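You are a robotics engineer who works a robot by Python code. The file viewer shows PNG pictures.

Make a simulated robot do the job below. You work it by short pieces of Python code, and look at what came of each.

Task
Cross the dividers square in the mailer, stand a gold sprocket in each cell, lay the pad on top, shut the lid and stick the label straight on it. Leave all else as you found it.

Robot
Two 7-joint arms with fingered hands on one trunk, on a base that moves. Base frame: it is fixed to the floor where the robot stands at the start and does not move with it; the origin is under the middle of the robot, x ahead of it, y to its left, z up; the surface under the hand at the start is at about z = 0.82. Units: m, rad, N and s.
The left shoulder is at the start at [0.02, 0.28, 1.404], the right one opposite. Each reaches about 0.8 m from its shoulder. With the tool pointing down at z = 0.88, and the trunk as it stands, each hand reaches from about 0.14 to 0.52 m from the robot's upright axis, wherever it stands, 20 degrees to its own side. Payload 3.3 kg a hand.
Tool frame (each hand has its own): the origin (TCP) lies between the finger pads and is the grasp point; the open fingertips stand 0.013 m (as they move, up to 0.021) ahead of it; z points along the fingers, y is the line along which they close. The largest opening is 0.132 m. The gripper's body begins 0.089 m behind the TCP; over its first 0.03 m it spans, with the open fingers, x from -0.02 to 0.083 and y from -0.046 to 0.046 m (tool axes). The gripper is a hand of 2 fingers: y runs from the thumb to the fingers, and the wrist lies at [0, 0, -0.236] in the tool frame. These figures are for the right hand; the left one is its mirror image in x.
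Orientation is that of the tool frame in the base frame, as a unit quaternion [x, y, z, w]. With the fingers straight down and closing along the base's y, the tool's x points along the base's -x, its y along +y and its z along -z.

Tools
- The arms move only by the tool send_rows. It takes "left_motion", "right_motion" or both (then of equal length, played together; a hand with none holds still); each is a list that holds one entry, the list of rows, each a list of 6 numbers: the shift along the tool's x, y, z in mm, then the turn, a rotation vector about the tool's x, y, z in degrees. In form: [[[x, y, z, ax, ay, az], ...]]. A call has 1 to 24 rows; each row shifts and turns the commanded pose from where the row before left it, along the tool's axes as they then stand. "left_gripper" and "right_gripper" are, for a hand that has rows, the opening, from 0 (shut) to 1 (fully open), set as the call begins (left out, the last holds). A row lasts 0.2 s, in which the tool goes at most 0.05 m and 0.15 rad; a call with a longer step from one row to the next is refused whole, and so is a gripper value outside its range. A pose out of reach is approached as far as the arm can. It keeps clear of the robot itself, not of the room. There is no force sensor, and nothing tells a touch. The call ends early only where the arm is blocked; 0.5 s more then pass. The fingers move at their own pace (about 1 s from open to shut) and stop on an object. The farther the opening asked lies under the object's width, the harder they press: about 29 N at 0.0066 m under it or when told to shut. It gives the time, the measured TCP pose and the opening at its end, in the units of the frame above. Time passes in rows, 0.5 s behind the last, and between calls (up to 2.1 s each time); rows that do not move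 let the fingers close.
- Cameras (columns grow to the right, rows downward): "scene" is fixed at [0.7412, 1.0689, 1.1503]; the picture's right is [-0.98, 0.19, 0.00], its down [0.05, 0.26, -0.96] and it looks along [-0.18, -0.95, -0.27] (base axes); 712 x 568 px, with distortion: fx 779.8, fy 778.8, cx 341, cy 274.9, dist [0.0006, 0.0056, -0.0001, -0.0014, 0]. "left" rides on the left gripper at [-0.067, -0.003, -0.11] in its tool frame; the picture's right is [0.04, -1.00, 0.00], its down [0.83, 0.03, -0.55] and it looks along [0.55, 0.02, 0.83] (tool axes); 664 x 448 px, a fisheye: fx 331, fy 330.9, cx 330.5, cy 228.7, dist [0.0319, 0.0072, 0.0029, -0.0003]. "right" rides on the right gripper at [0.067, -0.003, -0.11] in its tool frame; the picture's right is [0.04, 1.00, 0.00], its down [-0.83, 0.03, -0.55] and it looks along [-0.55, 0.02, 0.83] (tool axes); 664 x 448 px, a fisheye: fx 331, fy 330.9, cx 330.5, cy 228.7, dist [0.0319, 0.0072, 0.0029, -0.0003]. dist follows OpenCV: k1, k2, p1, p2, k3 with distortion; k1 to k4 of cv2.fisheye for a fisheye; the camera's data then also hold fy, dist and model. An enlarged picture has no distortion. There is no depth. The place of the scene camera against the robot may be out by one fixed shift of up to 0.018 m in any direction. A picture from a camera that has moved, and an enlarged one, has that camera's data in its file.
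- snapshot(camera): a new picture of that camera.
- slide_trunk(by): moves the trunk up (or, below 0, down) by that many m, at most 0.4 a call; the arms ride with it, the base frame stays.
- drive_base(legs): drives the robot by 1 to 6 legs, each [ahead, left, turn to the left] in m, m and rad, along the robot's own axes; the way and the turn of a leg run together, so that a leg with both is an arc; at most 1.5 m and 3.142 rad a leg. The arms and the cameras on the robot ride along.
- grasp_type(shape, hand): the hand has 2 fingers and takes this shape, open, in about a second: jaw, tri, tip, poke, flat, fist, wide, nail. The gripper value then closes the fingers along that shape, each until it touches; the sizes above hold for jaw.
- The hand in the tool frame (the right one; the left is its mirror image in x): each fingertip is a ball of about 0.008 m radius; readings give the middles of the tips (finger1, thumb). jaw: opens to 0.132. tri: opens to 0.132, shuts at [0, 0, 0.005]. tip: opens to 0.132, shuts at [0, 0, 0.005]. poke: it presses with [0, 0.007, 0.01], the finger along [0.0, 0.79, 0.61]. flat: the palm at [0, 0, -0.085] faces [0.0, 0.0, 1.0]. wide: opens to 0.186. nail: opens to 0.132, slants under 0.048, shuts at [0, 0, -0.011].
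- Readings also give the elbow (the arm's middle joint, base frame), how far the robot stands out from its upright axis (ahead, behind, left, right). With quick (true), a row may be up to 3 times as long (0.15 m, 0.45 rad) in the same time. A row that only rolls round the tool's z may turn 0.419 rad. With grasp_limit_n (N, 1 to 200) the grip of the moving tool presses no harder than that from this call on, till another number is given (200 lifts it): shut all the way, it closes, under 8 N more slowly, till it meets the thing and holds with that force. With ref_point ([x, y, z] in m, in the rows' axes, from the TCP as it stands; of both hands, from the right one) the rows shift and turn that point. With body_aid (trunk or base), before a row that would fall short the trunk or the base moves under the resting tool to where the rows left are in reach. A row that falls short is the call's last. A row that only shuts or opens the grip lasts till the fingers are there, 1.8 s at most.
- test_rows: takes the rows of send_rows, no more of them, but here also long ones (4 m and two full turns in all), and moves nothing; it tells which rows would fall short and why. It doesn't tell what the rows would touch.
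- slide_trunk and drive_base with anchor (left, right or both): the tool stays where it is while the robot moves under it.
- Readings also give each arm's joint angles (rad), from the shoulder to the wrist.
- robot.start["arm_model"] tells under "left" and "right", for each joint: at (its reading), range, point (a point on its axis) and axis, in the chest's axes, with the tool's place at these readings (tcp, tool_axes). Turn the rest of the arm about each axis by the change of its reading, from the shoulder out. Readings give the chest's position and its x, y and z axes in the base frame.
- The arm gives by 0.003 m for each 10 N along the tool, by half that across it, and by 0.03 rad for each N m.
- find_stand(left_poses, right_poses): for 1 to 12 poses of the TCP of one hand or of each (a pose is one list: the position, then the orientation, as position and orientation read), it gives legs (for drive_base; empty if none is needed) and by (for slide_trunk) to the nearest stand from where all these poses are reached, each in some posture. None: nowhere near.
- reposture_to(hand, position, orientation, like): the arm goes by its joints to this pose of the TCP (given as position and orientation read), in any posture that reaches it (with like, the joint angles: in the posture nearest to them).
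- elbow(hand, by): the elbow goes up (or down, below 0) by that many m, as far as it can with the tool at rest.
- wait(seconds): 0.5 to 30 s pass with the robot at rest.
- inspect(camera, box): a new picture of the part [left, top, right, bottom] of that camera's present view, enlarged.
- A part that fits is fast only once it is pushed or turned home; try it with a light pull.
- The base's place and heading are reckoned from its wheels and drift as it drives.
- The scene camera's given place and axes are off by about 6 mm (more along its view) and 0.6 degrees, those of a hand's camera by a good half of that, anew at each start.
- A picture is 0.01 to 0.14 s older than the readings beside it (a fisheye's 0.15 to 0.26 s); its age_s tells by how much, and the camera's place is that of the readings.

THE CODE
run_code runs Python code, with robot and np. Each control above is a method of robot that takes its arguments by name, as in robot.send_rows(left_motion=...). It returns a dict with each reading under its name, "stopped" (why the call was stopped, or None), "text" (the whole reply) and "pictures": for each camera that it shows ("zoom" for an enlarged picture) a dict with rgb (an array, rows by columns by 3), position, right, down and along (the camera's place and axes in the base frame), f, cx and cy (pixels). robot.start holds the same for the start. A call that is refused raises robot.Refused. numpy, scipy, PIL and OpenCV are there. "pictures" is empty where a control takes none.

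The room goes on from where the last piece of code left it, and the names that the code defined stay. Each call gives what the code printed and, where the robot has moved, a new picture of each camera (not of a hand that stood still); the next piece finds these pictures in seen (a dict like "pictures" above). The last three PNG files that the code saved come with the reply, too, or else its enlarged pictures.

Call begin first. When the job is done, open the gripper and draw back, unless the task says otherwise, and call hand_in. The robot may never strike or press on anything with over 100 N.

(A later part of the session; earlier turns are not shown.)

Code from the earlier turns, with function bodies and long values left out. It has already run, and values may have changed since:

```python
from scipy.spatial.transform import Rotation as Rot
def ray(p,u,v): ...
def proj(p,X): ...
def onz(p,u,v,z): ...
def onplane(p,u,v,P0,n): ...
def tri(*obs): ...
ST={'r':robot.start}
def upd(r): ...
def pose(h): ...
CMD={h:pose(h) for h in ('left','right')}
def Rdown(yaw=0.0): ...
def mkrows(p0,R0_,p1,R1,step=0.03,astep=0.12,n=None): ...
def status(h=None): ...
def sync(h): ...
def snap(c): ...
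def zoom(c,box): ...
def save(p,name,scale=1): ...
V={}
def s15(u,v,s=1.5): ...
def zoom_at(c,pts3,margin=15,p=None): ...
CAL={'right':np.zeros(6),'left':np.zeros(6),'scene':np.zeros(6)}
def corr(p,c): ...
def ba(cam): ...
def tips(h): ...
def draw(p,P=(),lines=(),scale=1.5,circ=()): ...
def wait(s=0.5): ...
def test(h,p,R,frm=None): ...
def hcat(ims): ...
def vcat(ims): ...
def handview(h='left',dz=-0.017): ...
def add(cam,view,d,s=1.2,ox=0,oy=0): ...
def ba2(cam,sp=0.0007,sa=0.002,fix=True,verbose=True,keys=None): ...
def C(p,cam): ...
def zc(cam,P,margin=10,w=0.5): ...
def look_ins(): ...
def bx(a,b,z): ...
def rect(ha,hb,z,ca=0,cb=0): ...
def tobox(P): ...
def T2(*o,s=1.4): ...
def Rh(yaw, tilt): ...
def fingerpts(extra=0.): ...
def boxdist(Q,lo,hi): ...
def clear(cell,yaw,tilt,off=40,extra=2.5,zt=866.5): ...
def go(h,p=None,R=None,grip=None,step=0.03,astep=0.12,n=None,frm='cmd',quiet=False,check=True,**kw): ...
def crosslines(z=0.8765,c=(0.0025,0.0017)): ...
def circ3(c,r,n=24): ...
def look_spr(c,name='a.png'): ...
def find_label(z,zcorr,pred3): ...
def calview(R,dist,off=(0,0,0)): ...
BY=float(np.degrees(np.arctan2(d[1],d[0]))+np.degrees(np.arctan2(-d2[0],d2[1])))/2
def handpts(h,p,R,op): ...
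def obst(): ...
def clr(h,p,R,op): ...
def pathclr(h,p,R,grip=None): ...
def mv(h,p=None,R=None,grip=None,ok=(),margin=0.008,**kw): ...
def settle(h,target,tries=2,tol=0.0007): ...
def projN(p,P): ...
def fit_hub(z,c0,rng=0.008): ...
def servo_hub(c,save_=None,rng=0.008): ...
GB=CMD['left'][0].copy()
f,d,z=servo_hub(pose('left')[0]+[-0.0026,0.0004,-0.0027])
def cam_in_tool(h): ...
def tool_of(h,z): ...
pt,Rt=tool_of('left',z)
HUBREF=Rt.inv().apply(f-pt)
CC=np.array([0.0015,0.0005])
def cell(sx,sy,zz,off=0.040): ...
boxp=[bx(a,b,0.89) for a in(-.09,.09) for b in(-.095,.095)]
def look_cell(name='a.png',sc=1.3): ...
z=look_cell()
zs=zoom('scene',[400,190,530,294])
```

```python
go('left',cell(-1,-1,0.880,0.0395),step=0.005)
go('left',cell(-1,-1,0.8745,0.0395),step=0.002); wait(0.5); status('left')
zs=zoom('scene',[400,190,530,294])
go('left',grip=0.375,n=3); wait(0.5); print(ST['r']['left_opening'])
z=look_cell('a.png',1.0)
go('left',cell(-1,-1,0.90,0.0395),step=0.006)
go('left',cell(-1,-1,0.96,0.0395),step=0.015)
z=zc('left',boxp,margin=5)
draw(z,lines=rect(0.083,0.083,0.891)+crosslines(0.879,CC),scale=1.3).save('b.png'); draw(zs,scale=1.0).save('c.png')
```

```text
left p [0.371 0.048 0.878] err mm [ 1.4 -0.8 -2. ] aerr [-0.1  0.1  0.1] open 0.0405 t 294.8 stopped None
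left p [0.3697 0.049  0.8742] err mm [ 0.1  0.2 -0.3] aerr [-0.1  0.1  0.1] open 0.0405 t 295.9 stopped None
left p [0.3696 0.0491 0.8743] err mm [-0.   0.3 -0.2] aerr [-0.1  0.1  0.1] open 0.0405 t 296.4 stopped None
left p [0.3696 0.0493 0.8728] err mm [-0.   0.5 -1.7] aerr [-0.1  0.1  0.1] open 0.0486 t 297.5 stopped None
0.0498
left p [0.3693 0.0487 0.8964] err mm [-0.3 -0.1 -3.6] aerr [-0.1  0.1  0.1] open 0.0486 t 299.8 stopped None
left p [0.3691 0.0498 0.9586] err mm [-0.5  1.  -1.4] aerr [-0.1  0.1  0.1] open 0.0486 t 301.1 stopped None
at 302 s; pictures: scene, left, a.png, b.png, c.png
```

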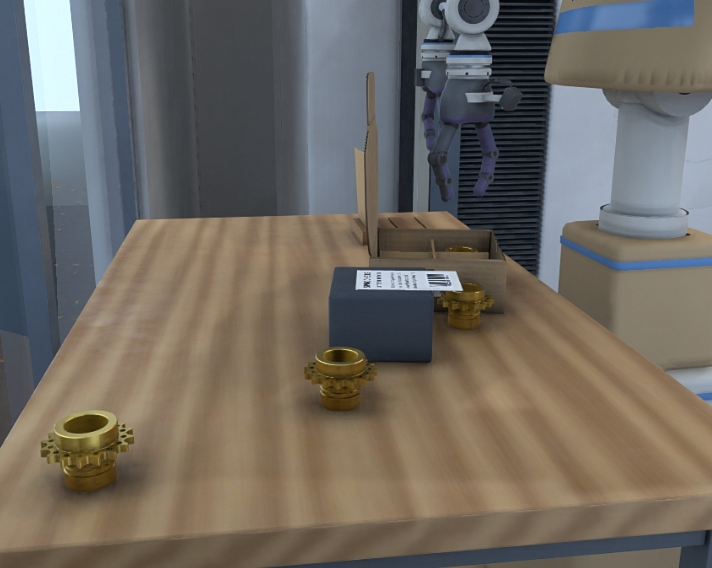

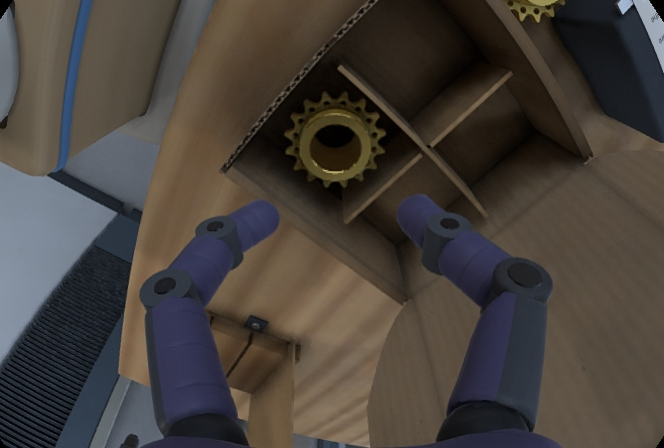

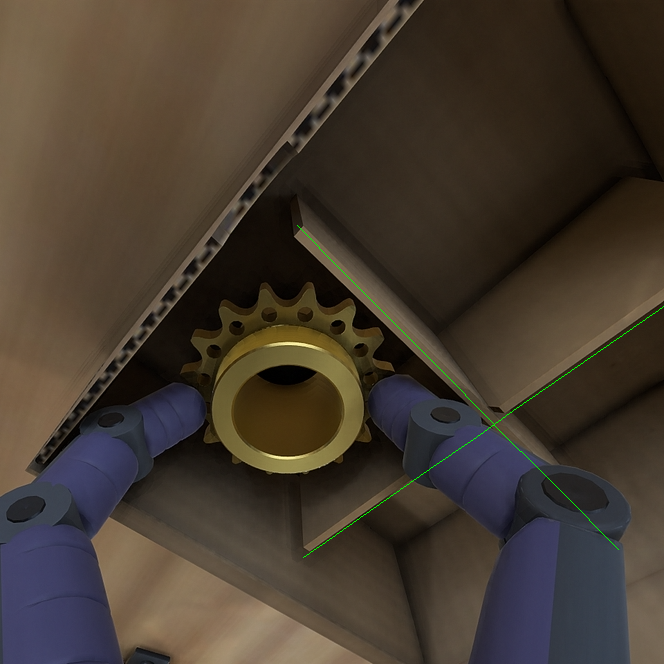

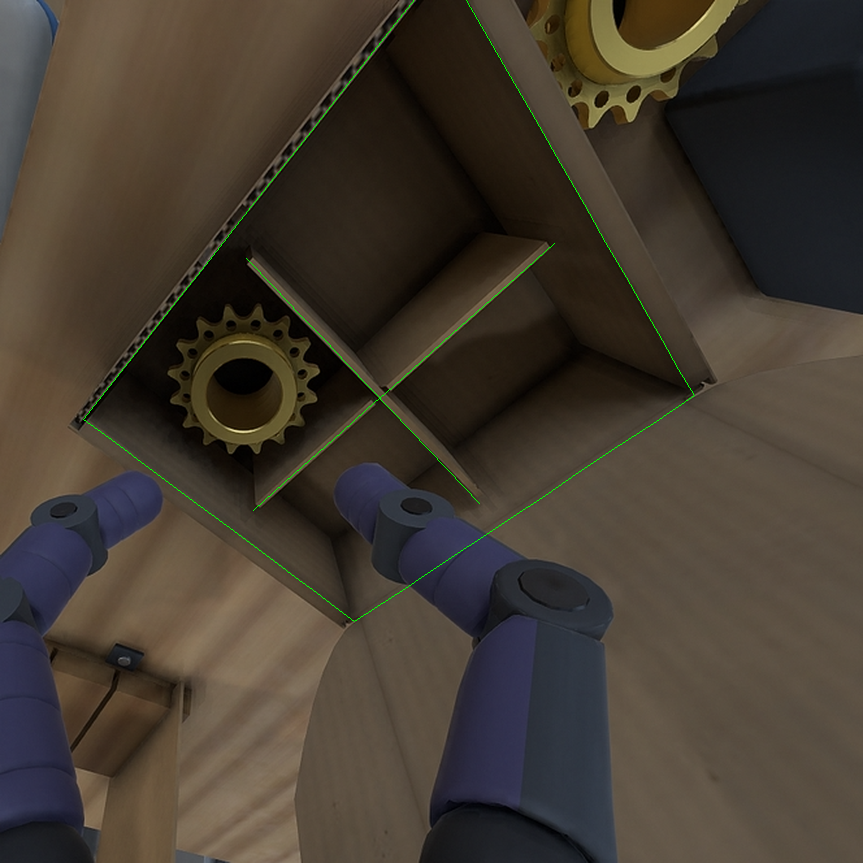

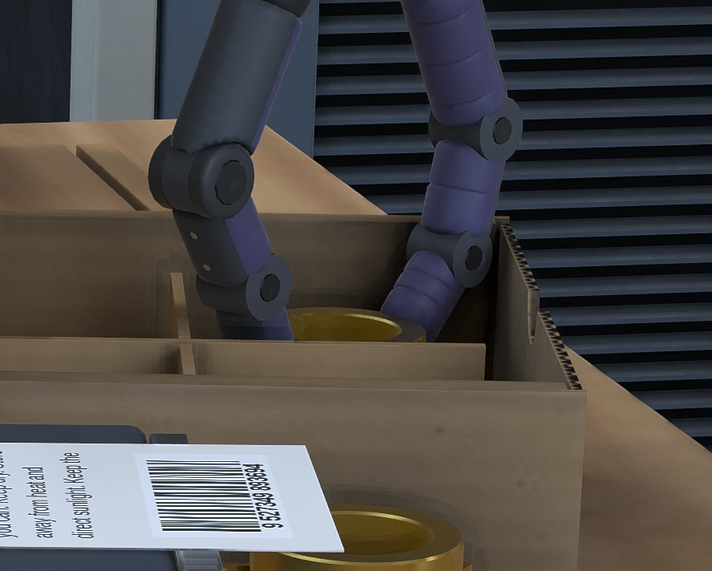

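```python
def hub_target(z,f,h='left'):
    pt,Rt=tool_of(h,z); return f-pt,pt,Rt
SA=np.array([0.4225,0.2135,0.868])
mv('left',[0.37,0.12,0.98],Rdown(100),grip=0.45)
mv('left',SA+[0,0,0.09],Rdown(67))
print(clr('left',SA+[0,0,0.002],Rdown(67),0.058))
mv('left',SA+[0,0,0.045],step=0.015)
f,d,z=servo_hub(SA,'a.png'); print(f,hub_target(z,f)[0]*1000)
```

```text
left p [0.3703 0.1198 0.9784] err mm [ 0.3 -0.2 -1.6] aerr [ 0.2  0.1 -0. ] open 0.0589 t 302.6 stopped None
left p [0.4231 0.2144 0.956 ] err mm [ 0.6  0.9 -2. ] aerr [ 0.   0.2 -0.3] open 0.0589 t 304.2 stopped None
{'lid': 0.046815405150702726, 'flap': 0.07014480026455239, 'box': 0.024481821398142152, 'block': 0.0171509476049684, 'label': 0.032480676513573774, 'pad': 0.37160496044584784, 'rack': 0.39664142633608207, 'table': 0.04000000000000004}
left p [0.4217 0.2156 0.9119] err mm [-0.8  2.1 -1.1] aerr [ 0.1  0.3 -0.1] open 0.0589 t 305.1 stopped None
[0.4231 0.2169 0.868 ] [  1.5495   1.6413 -45.0697]
at 306 s; pictures: scene, left, a.png
```

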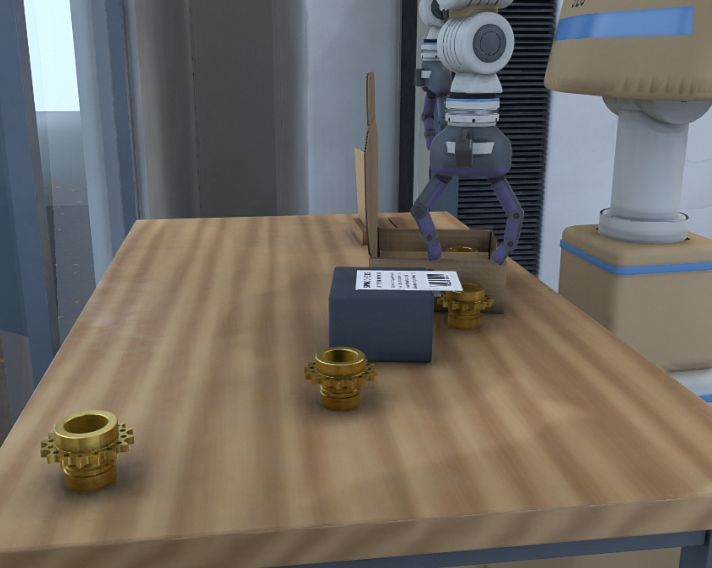

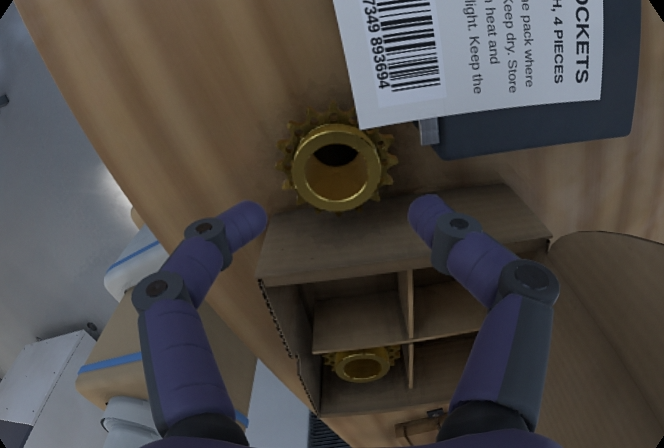

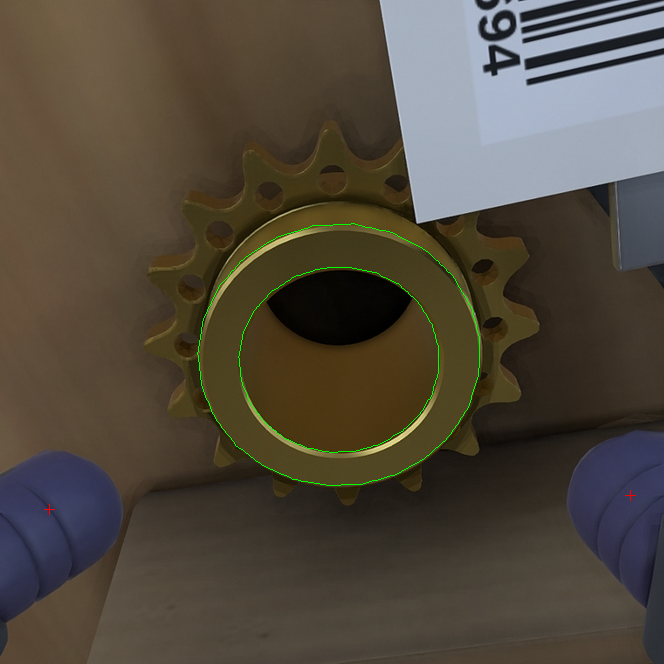

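```python
def grasp_pose(c,R): return np.asarray(c)+[0,0,-0.0028]-R.apply([HUBREF[0],HUBREF[1]*0.5,0.005])
def centre_on(c,name='a.png',tries=3):
    R=CMD['left'][1]
    for i in range(tries):
        f,d,z=servo_hub(c,name,rng=0.005); pt,Rt=tool_of('left',z); e=grasp_pose(f,R)-pt; c=f
        print('hub',f,'corr mm',np.round(e*1000,1))
        if np.linalg.norm(e[:2])<0.0009 and abs(e[2])<0.0015: break
        if i<tries-1: go('left',CMD['left'][0]+e*[0.85,0.85,0.6],n=1,quiet=True)
    return f
def pinch():
    go('left',grip=0.3,n=3,grasp_limit_n=6,quiet=True); wait(0.5); print(ST['r']['left_opening'])
    go('left',grip=0.25,n=2,grasp_limit_n=11,quiet=True); wait(0.5); print(ST['r']['left_opening'],ST['r']['left_fingertips'])
SA=f
go('left',grasp_pose(SA,CMD['left'][1]),step=0.008)
SA=centre_on(SA)
zs=zoom('scene',[410,245,528,340]); draw(zs,scale=1.2).save('b.png')
```

```text
left p [0.4229 0.2177 0.8698] err mm [ 0.5  1.3 -0.4] aerr [ 0.   0.2 -0.1] open 0.0589 t 307.3 stopped None
hub [0.4233 0.2169 0.868 ] corr mm [0.7 0.4 2.7]
hub [0.4245 0.2191 0.868 ] corr mm [ 0.4 -0.4  0.6]
at 309 s; pictures: scene, left, a.png, b.png
```

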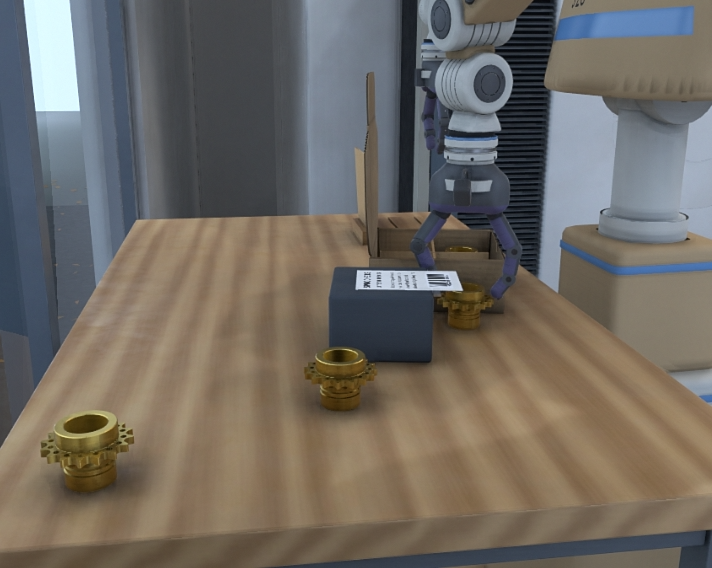

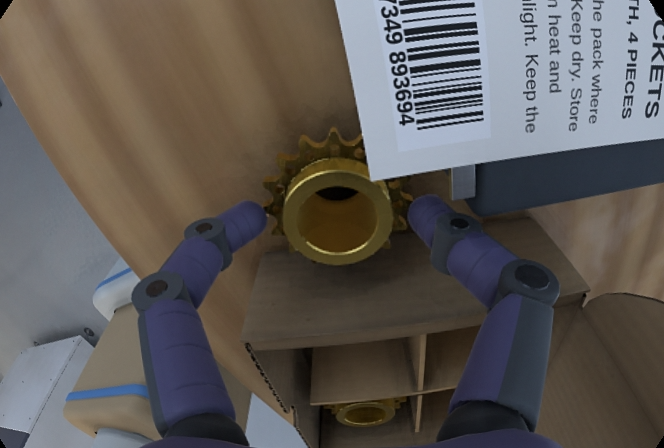

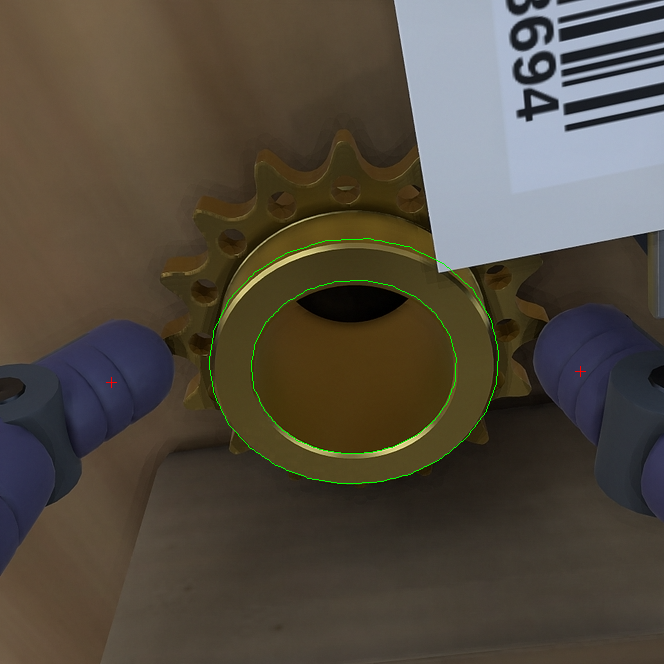

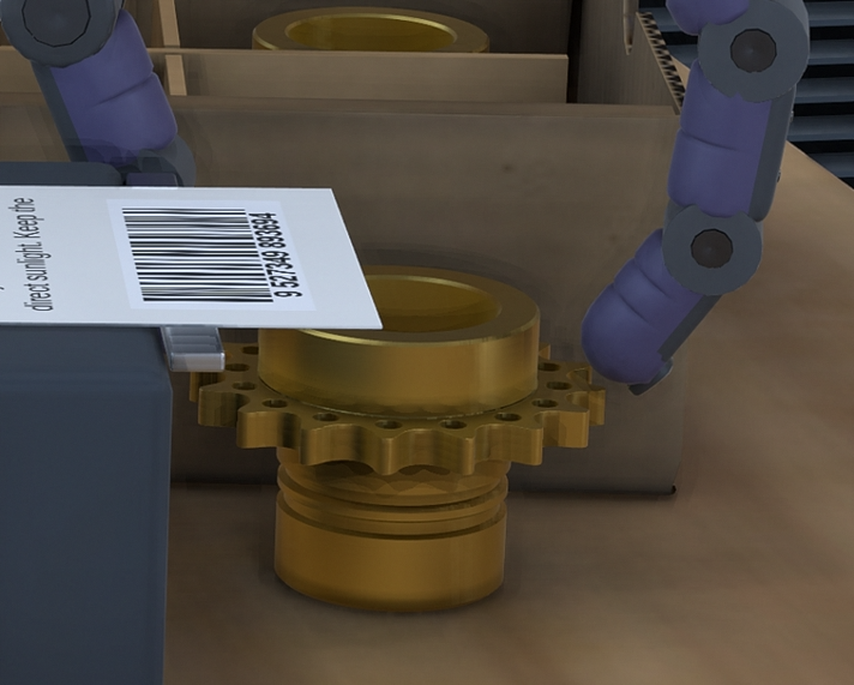

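```python
pinch()
assert ST['r']['left_opening']>0.037
G0=CMD['left'][0].copy()
go('left',G0+[0,0,0.006],step=0.003)
go('left',G0+[-0.05,0.016,0.007],step=0.008)
go('left',G0+[-0.05,0.016,0.095],step=0.015)
f,d,z=servo_hub(pose('left')[0]+[0,0,-0.0022],'a.png',rng=0.005); pt,Rt=tool_of('left',z); print(Rt.inv().apply(f-pt)*1000, ST['r']['left_opening'])
mv('left',cell(-1,1,0.96),Rdown(133+BY),step=0.015)
go('left',cell(-1,1,0.925),step=0.012)
z=look_cell('b.png')
```

```text
0.0421
0.0418 [[-0.0004, 0.0287, 0.0045], [-0.0001, -0.0285, 0.0035]]
left p [0.4242 0.2164 0.8756] err mm [ 1.2 -0.3 -2.2] aerr [ 0.   0.2 -0. ] open 0.0416 t 312.8 stopped None
left p [0.3733 0.2347 0.8758] err mm [ 0.3  2.  -3. ] aerr [ 0.   0.2 -0. ] open 0.0417 t 314.8 stopped None
left p [0.3722 0.2343 0.9649] err mm [-0.8  1.6 -1.9] aerr [ 0.   0.2 -0.1] open 0.0417 t 317.0 stopped None
[ 0.0838 -0.2941  0.3177] 0.0417
left p [0.3915 0.1269 0.9559] err mm [ 0.6  1.5 -4.1] aerr [0.1 0.2 0. ] open 0.0416 t 319.7 stopped None
left p [0.3895 0.1264 0.9228] err mm [-1.4  1.  -2.2] aerr [-0.1  0.1 -0. ] open 0.0416 t 321.2 stopped None
at 322 s; pictures: scene, left, a.png, b.png
```

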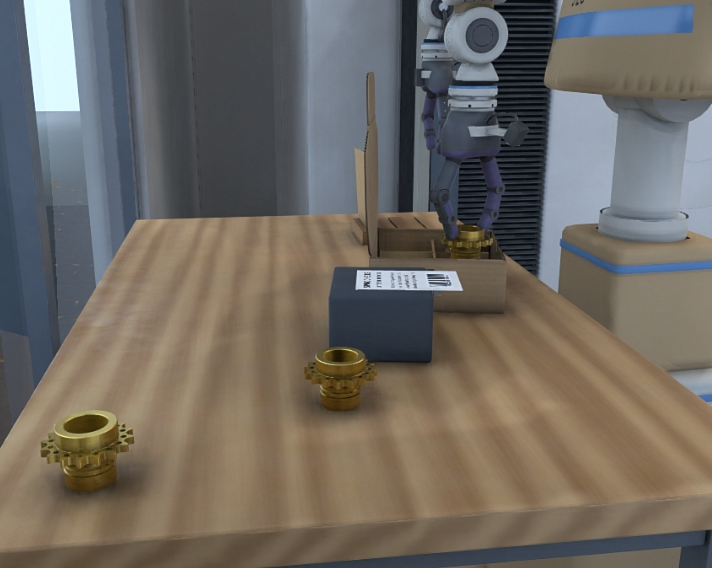

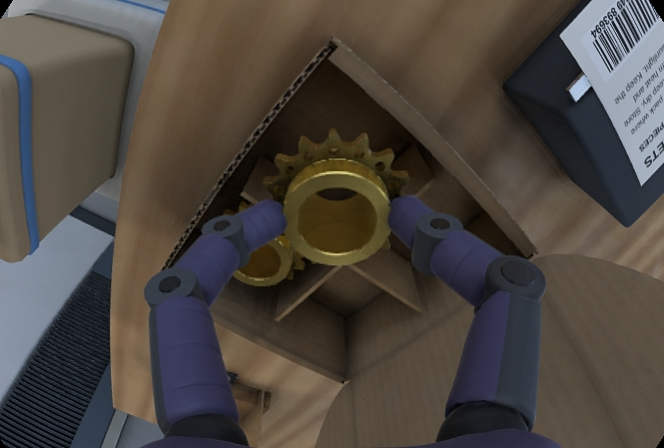

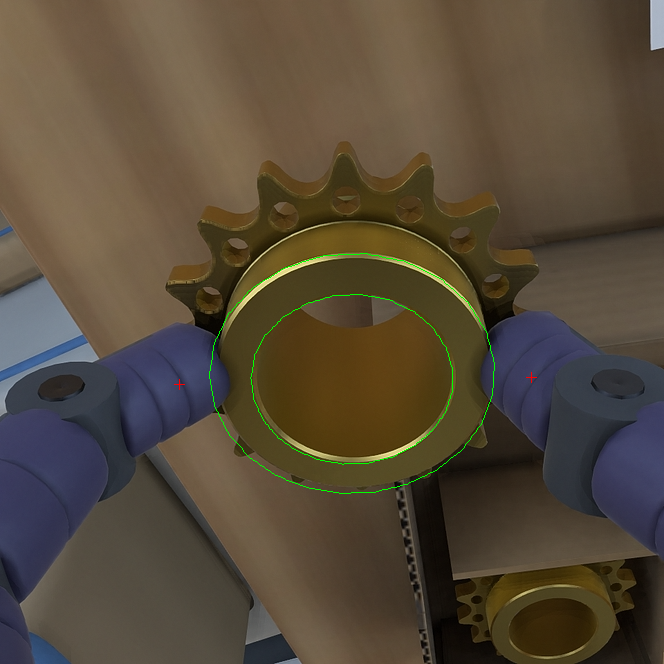

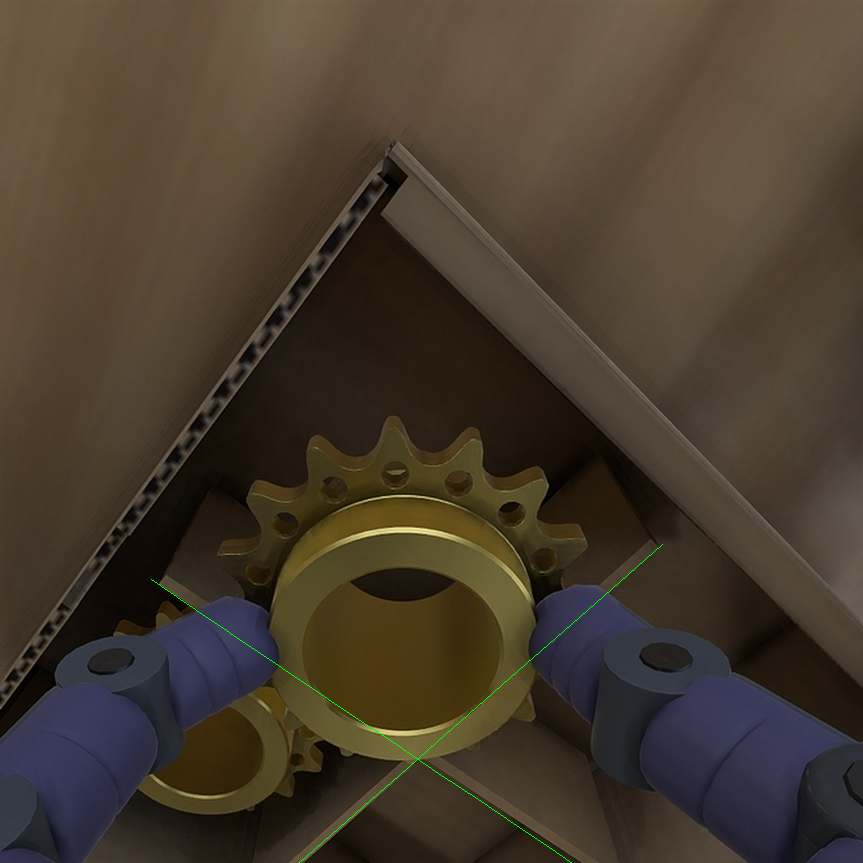

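```python
go('left',cell(-1,1,0.897,0.0395),step=0.007)
z=look_cell()
zs=zoom('scene',[400,190,530,294]); draw(zs,scale=1.2).save('b.png')
```

```text
left p [0.3917 0.1274 0.8958] err mm [ 0.4  2.6 -1.2] aerr [-0.   0.2 -0. ] open 0.0416 t 323.1 stopped None
at 324 s; pictures: scene, left, a.png, b.png
```

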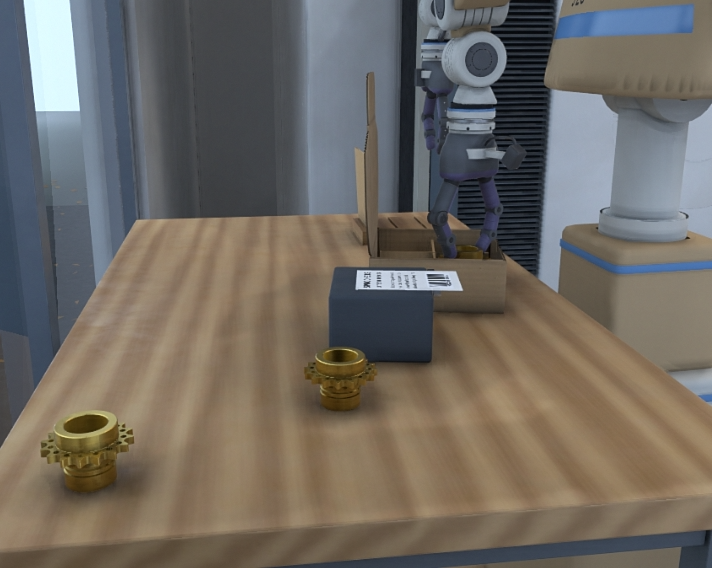

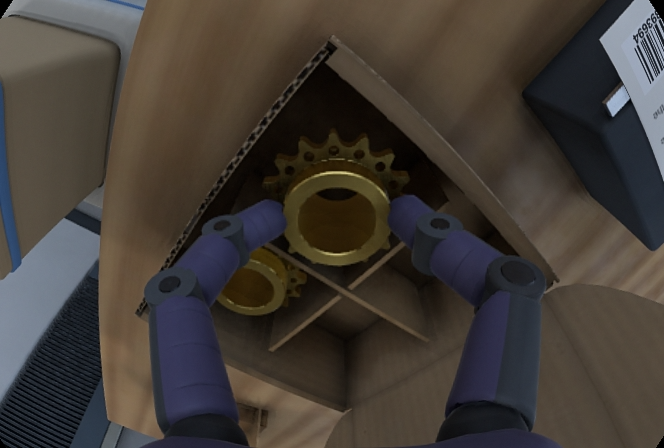

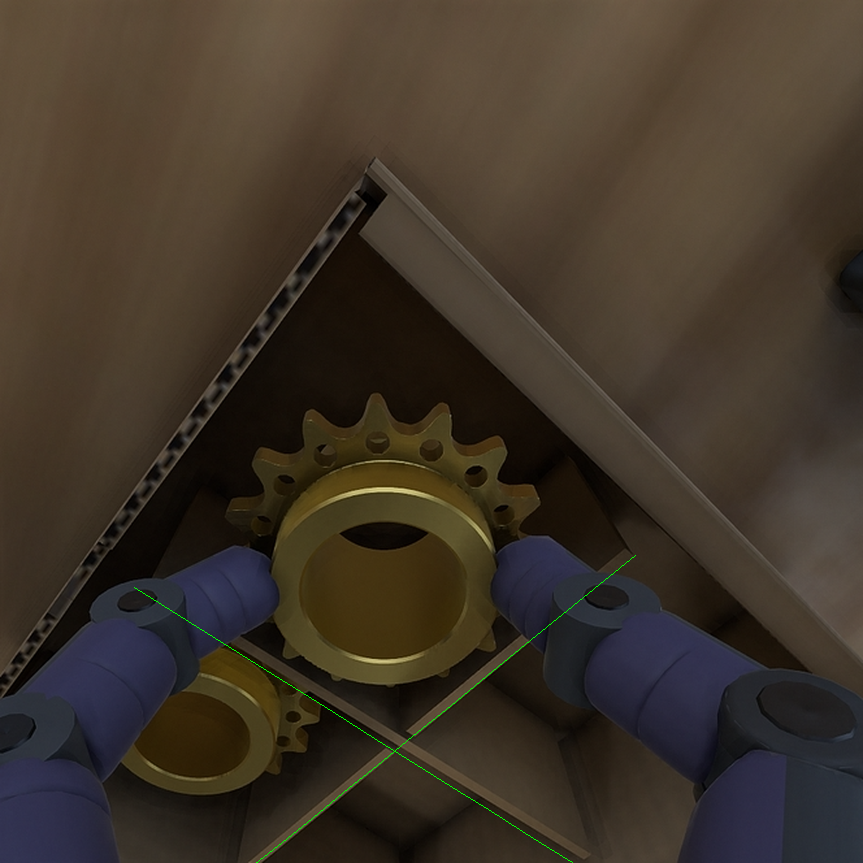

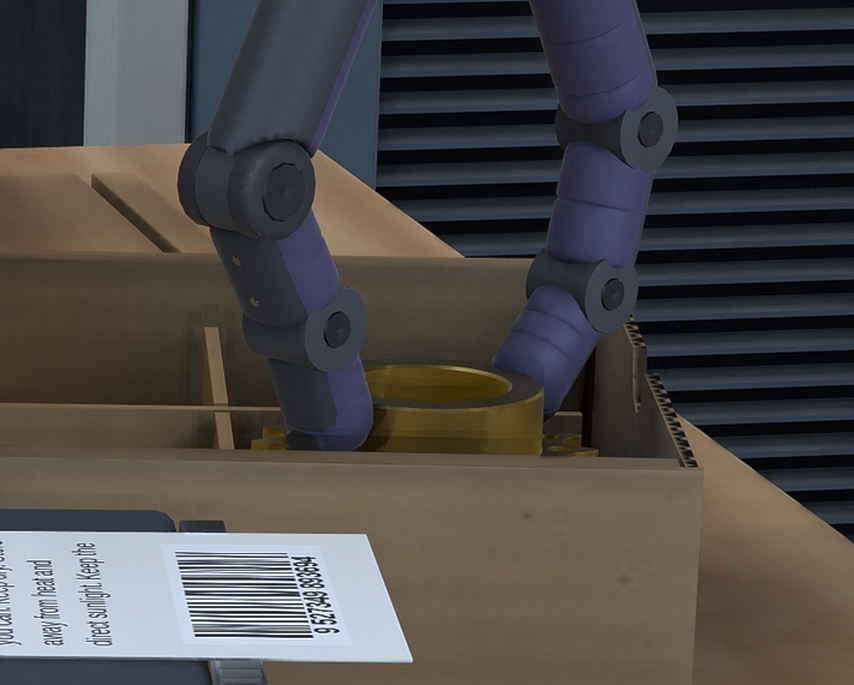

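```python
def setdown(P,zs_=(0.881,0.875)):
    P=np.array(P)
    go('left',np.r_[P[:2],zs_[0]+P[2]],step=0.005)
    go('left',np.r_[P[:2],zs_[1]+P[2]],step=0.002); wait(0.5); status('left')
    go('left',grip=0.37,n=3,quiet=True); wait(0.5); print(ST['r']['left_opening'])
    z=look_cell('a.png',1.0)
    go('left',np.r_[P[:2],0.90],step=0.006,quiet=True)
    go('left',np.r_[P[:2],0.96],step=0.015)
setdown(cell(-1,1,0,0.0395))
mv('left',bx(-0.06,0.0,1.0),Rdown(180+BY),astep=0.14,grip=1.0)
z=zc('left',boxp,margin=5); V['y5']=z
draw(z,lines=rect(0.083,0.083,0.891)+crosslines(0.879,CC),scale=1.4).save('b.png')
```

```text
left p [0.3923 0.1263 0.8783] err mm [ 1.   1.5 -2.7] aerr [-0.   0.2 -0. ] open 0.0416 t 324.7 stopped None
left p [0.3916 0.125  0.8737] err mm [ 0.3  0.2 -1.3] aerr [-0.1  0.1 -0. ] open 0.0416 t 325.7 stopped None
left p [0.3915 0.1249 0.8737] err mm [ 0.2  0.1 -1.3] aerr [-0.1  0.1 -0. ] open 0.0416 t 326.2 stopped None
0.0481
left p [0.3907 0.1269 0.9584] err mm [-0.6  2.1 -1.6] aerr [-0. -0. -0.] open 0.049 t 331.1 stopped None
left p [0.3583 0.093  0.9978] err mm [-0.8  0.6 -2.2] aerr [ 0.5 -0.1 -0.1] open 0.131 t 332.6 stopped None
at 333 s; pictures: scene, left, a.png, b.png
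```

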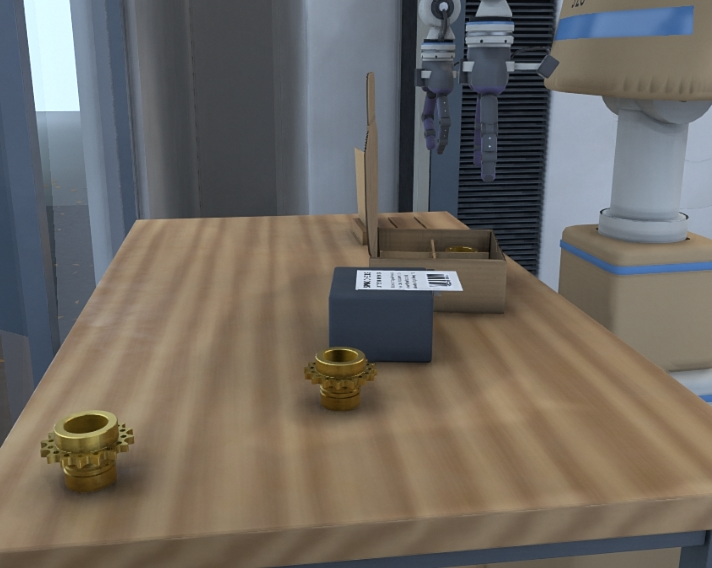

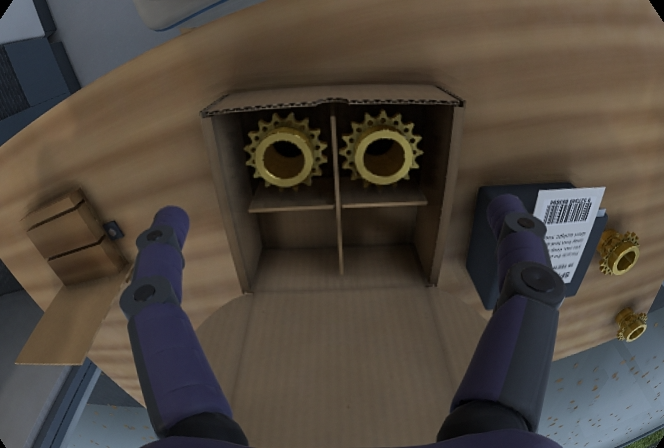

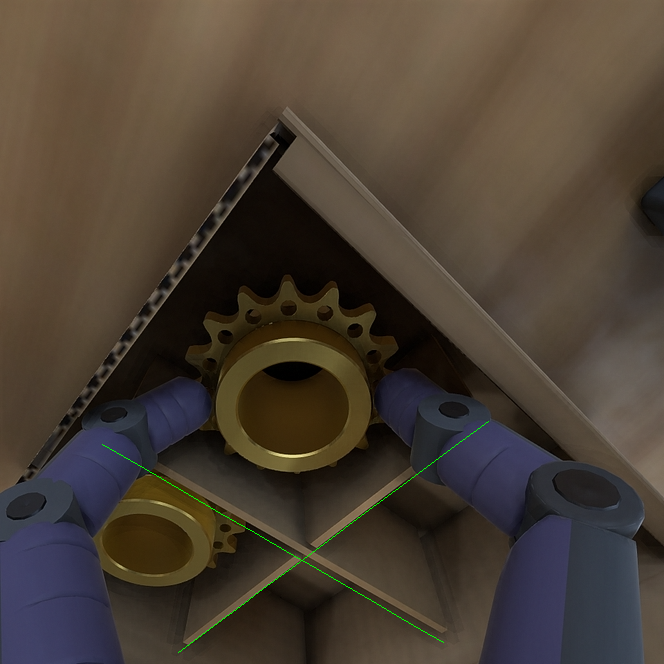

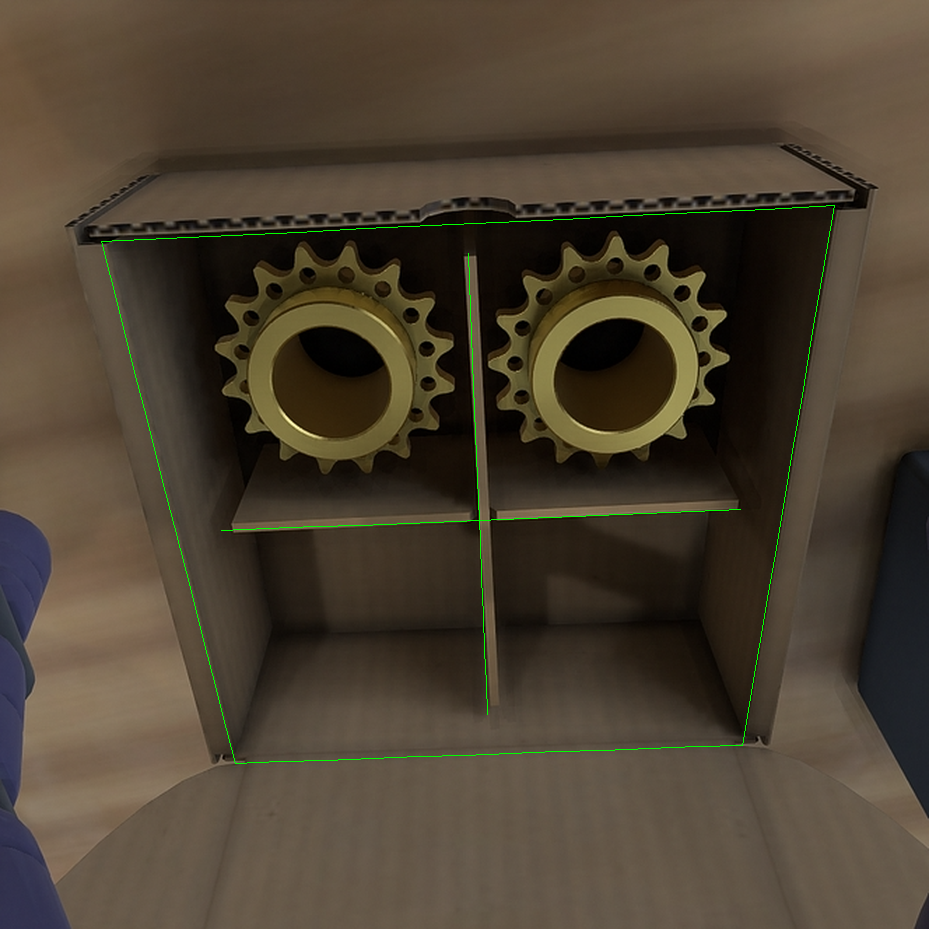

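```python
def lidpt(ang,r,off=0,y=0):
    # ang: lid opening angle in deg (0 shut, 90 upright); off>0: toward the inner side
    a=np.radians(ang); u=np.array([-np.cos(a),np.sin(a)]); n=np.array([-np.sin(a),-np.cos(a)])
    q=np.array([0.0855,0.892])+u*r+n*off
    return bx(q[0],y,q[1])
Rp=Rh(180+BY,40)
def tip2tcp(P,R): return np.asarray(P)-R.apply([0,0,0.005])
mv('left',tip2tcp(lidpt(90,0.135,0.04),Rp),Rp,grip=0.0,step=0.015)
ims=[]
for ang in (90,100,110,120):
    go('left',tip2tcp(lidpt(ang,0.135,0.010),Rp),step=0.008)
    if ang in (100,120): wait(0.5); ims.append(draw(zoom('scene',[270,50,540,330]),scale=0.8))
go('left',tip2tcp(lidpt(105,0.135,0.010),Rp),step=0.008)
go('left',tip2tcp(lidpt(90,0.135,0.04),Rp),step=0.012); wait(1.0)
ims.append(draw(zoom('scene',[270,50,540,330]),scale=0.8))
hcat(ims).save('a.png')
```

```text
left p [0.4583 0.0642 1.0276] err mm [ 0.8 -0.2 -3.2] aerr [ 0.2  0.2 -0.2] open 0.0764 t 335.9 stopped None
left p [0.4867 0.0569 1.0276] err mm [ 0.3  0.7 -3.2] aerr [ 0.3  0.  -0.1] open 0.0456 t 337.9 stopped None
left p [0.5092 0.0524 1.0277] err mm [ 0.1  2.7 -2.8] aerr [ 0.2  0.1 -0.2] open 0.017 t 339.6 stopped None
left p [0.5306 0.0437 1.0236] err mm [-0.8  0.3 -2.5] aerr [ 0.2  0.1 -0.2] open 0.0 t 341.5 stopped None
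left p [0.5518 0.0381 1.0158] err mm [-0.8  0.8 -1.9] aerr [ 0.4  0.2 -0.2] open 0.0 t 342.5 stopped None
left p [0.5207 0.0468 1.0252] err mm [ 0.4  0.3 -3.6] aerr [ 0.2  0.2 -0.1] open 0.0 t 344.3 stopped None
left p [0.4572 0.0652 1.0294] err mm [-0.3  0.8 -1.4] aerr [ 0.1  0.2 -0.1] open 0.0 t 345.9 stopped None
at 347 s; pictures: scene, left, a.png
```

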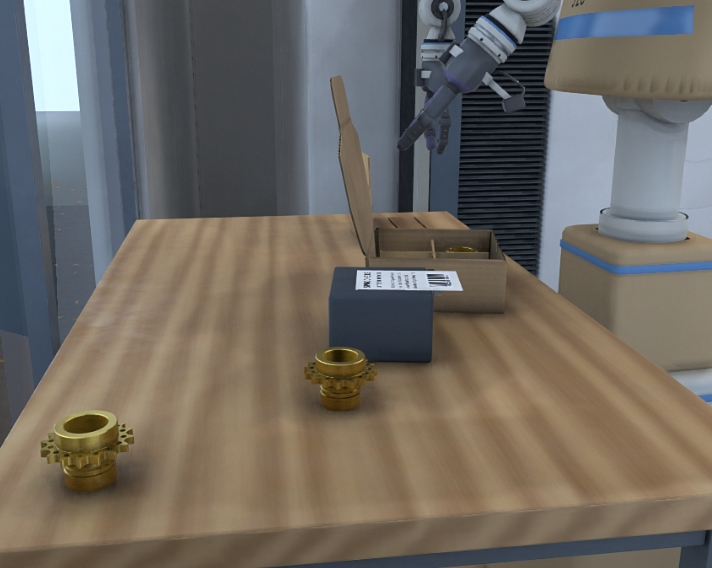

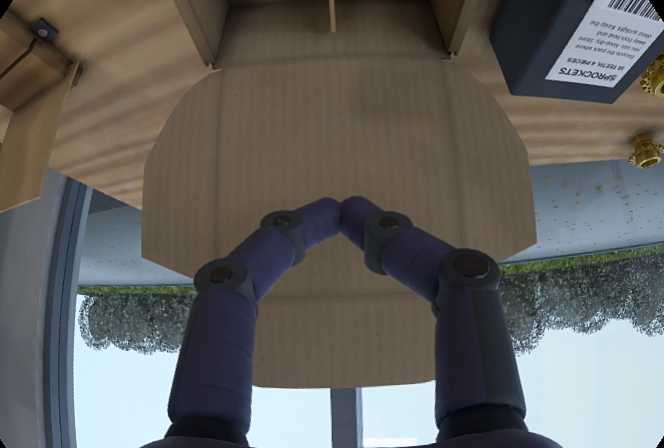

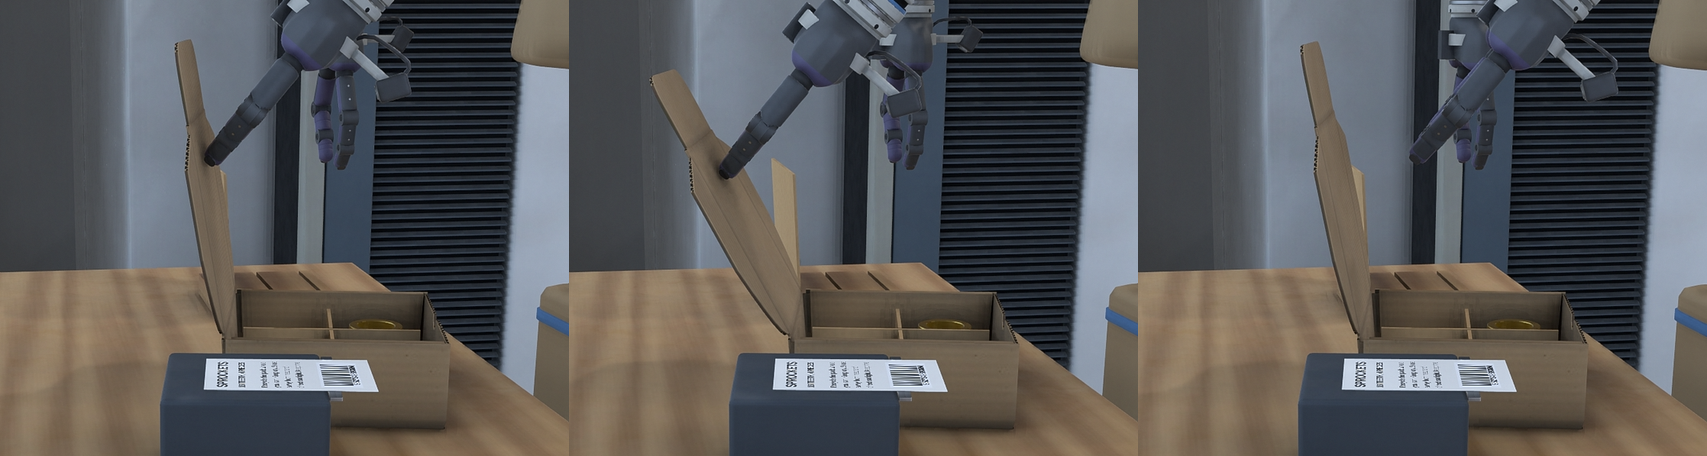

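```python
Rp=Rh(180+BY,30)
ims=[]
for ang in (98,108,118,128,138):
    go('left',tip2tcp(lidpt(ang,0.13,0.010),Rp),Rp,step=0.01,quiet=True)
wait(0.5); ims.append(draw(zoom('scene',[230,50,540,330]),scale=0.9))
for ang in (125,112): go('left',tip2tcp(lidpt(ang,0.13,0.010),Rp),step=0.01,quiet=True)
go('left',tip2tcp(lidpt(90,0.135,0.04),Rp),step=0.015); wait(1.0)
ims.append(draw(zoom('scene',[230,50,540,330]),scale=0.9))
hcat(ims).save('a.png')
```

```text
left p [0.4589 0.0642 1.0281] err mm [ 0.7  0.  -3.2] aerr [-0.   0.1  0. ] open 0.0 t 356.6 stopped None
at 358 s; pictures: scene, left, a.png
```

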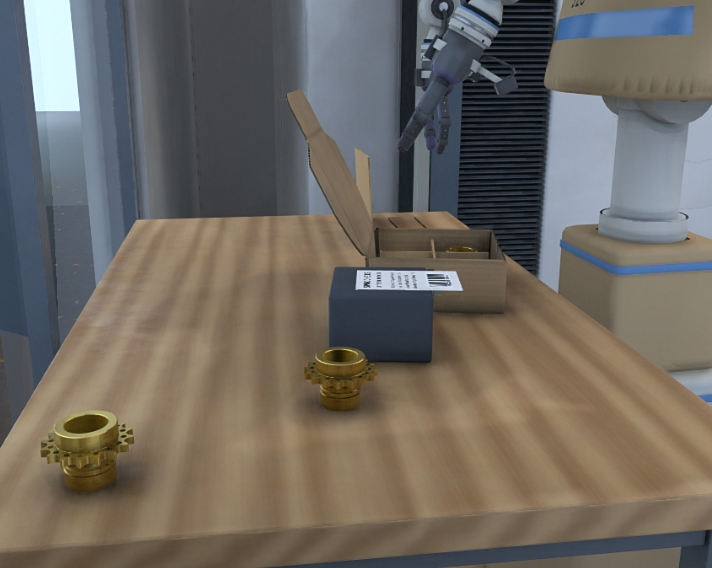

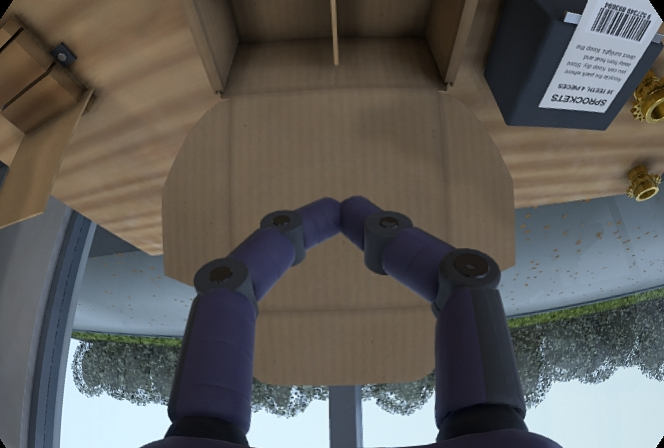

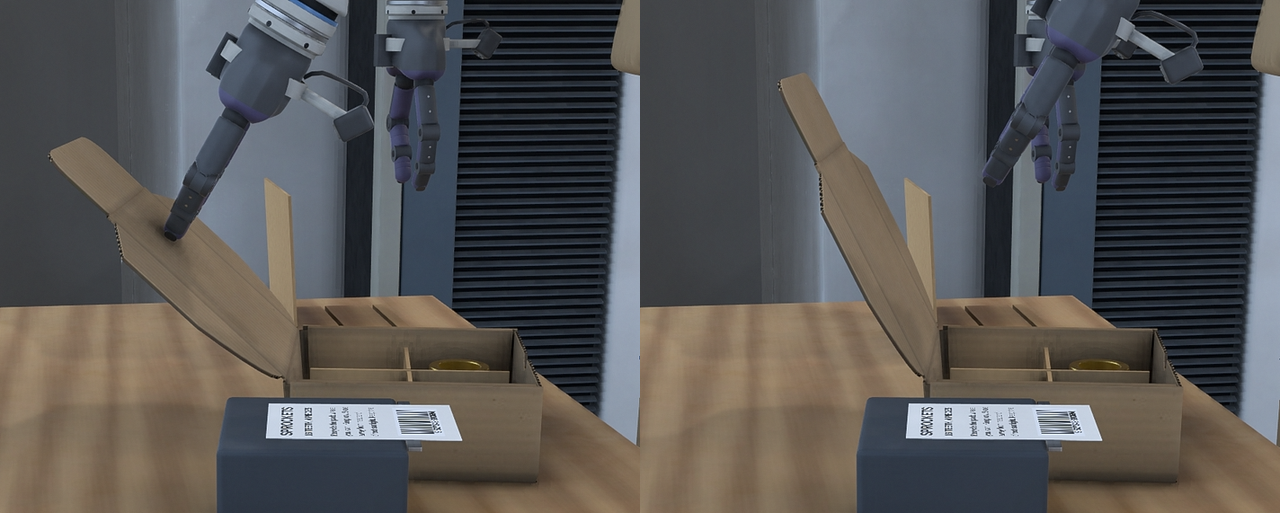

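```python
LID=116.
_obst=obst
def obst():
    O=_obst()
    Rl=Rot.from_euler('z',BY,degrees=True)*Rot.from_euler('y',LID-90,degrees=True); H0=bx(0.0855,0,0.892)
    if 'lid' in O: O['lid']=(H0,Rl,[-0.003,-0.135,0],[0.004,0.135,0.172])
    if 'flap' in O: O['flap']=(H0,Rl,[-0.003,-0.085,0.17],[0.004,0.085,0.235])
    return O
def clear(cell,yaw,tilt,off=39.5,extra=1.5,zt=869.5):
    P=fingerpts(extra); Q=Rh(yaw,tilt).apply(P[:,:3])+[1.5+cell[0]*off,1.0+cell[1]*off,zt]
    obs={'A':([0,-73,819],[3,77,878.5]),'B':([-72,-0.5,819],[78,2.5,878.5]),'w+':([-87,83.5,819],[87,94,891]),'w-':([-87,-94,819],[87,-83,891]),'back':([83,-94,819],[87,94,892])}
    o={k:round(float((boxdist(Q,*b)-P[:,3]).min()),1) for k,b in obs.items()}
    o['lid']=round(float((boxdist(Rot.from_euler('y',LID-90,degrees=True).inv().apply(Q-[85.5,0,892]),[-2,-135,0],[3,135,235])-P[:,3]).min()),1)
    return o
for ce in ((1,1),(1,-1)):
    for y0 in (135,225):
        for t in (0,8,15,25):
            best=max(((min(clear(ce,y,t).values()),y,t) for y in range(y0-20,y0+21,2)))
            print(ce,best,clear(ce,best[1],best[2]))
SC=np.array([0.611,0.405,0.868])
mv('left',[0.42,0.30,1.0],Rh(170,10),grip=0.45,grasp_limit_n=200)
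for t in (0,5,8): test('left',SC,Rh(180,t))
```

```text
(1, 1) (-0.1, 135, 0) {'A': -0.1, 'B': -0.1, 'w+': 2.6, 'w-': 78.3, 'back': 1.3, 'lid': 1.4}
(1, 1) (-0.8, 137, 8) {'A': -0.4, 'B': 0.1, 'w+': -0.8, 'w-': 80.6, 'back': 4.8, 'lid': 5.1}
(1, 1) (-2.3, 135, 15) {'A': -2.3, 'B': 1.9, 'w+': -2.0, 'w-': 84.6, 'back': 5.5, 'lid': 5.9}
(1, 1) (-4.6, 133, 25) {'A': -4.6, 'B': 4.3, 'w+': -4.5, 'w-': 88.4, 'back': 6.9, 'lid': 7.4}
(1, 1) (-0.9, 223, 0) {'A': 3.6, 'B': -0.9, 'w+': 1.5, 'w-': 77.0, 'back': 0.2, 'lid': 0.5}
(1, 1) (-0.4, 227, 8) {'A': 0.6, 'B': -0.4, 'w+': 6.1, 'w-': 74.9, 'back': 0.1, 'lid': 0.6}
(1, 1) (-1.2, 229, 15) {'A': -1.2, 'B': -0.8, 'w+': 9.4, 'w-': 63.2, 'back': 0.7, 'lid': 1.2}
(1, 1) (-2.9, 229, 25) {'A': -2.9, 'B': -2.8, 'w+': 12.3, 'w-': 41.9, 'back': 3.0, 'lid': 3.9}
(1, -1) (0.7, 137, 0) {'A': 0.8, 'B': 1.7, 'w+': 73.7, 'w-': 0.7, 'back': 2.3, 'lid': 2.5}
(1, -1) (-0.2, 139, 8) {'A': 0.4, 'B': -0.2, 'w+': 68.0, 'w-': 1.6, 'back': 6.0, 'lid': 6.3}
(1, -1) (-1.2, 139, 15) {'A': -0.8, 'B': -1.2, 'w+': 64.0, 'w-': 3.3, 'back': 8.2, 'lid': 8.6}
(1, -1) (-2.9, 139, 25) {'A': -2.8, 'B': -2.9, 'w+': 47.9, 'w-': 5.5, 'back': 11.2, 'lid': 11.8}
(1, -1) (0.2, 223, 0) {'A': 3.6, 'B': 1.7, 'w+': 73.7, 'w-': 0.7, 'back': 0.2, 'lid': 0.5}
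(1, -1) (0.1, 227, 8) {'A': 0.6, 'B': 4.7, 'w+': 81.0, 'w-': 0.3, 'back': 0.1, 'lid': 0.6}
(1, -1) (-1.2, 229, 15) {'A': -1.2, 'B': 6.7, 'w+': 86.4, 'w-': -1.0, 'back': 0.7, 'lid': 1.2}
(1, -1) (-3.6, 231, 25) {'A': -3.4, 'B': 9.2, 'w+': 92.5, 'w-': -3.6, 'back': 1.8, 'lid': 2.5}
left p [0.4222 0.3002 0.9974] err mm [ 2.2  0.2 -2.6] aerr [-0.   0.1 -0. ] open 0.059 t 360.6 stopped None
left [0.611 0.405 0.868] left hand would fall short: row 6 (row 6: joint 3 at its end (1 is at the shoulder); short by 0.025 m and 0.017 rad; the last pose is in reach with the trunk moved by -0.05 m; with body_aid the robot looks for a place from which the rows are in reach)
left fingertips at the last pose, as now bent (base frame): [[0.611, 0.368, 0.861], [0.611, 0.443, 0.861]]
left [0.611 0.405 0.868] every row is in reach
left [0.611 0.405 0.868] every row is in reach
at 361 s; pictures: scene, left
```

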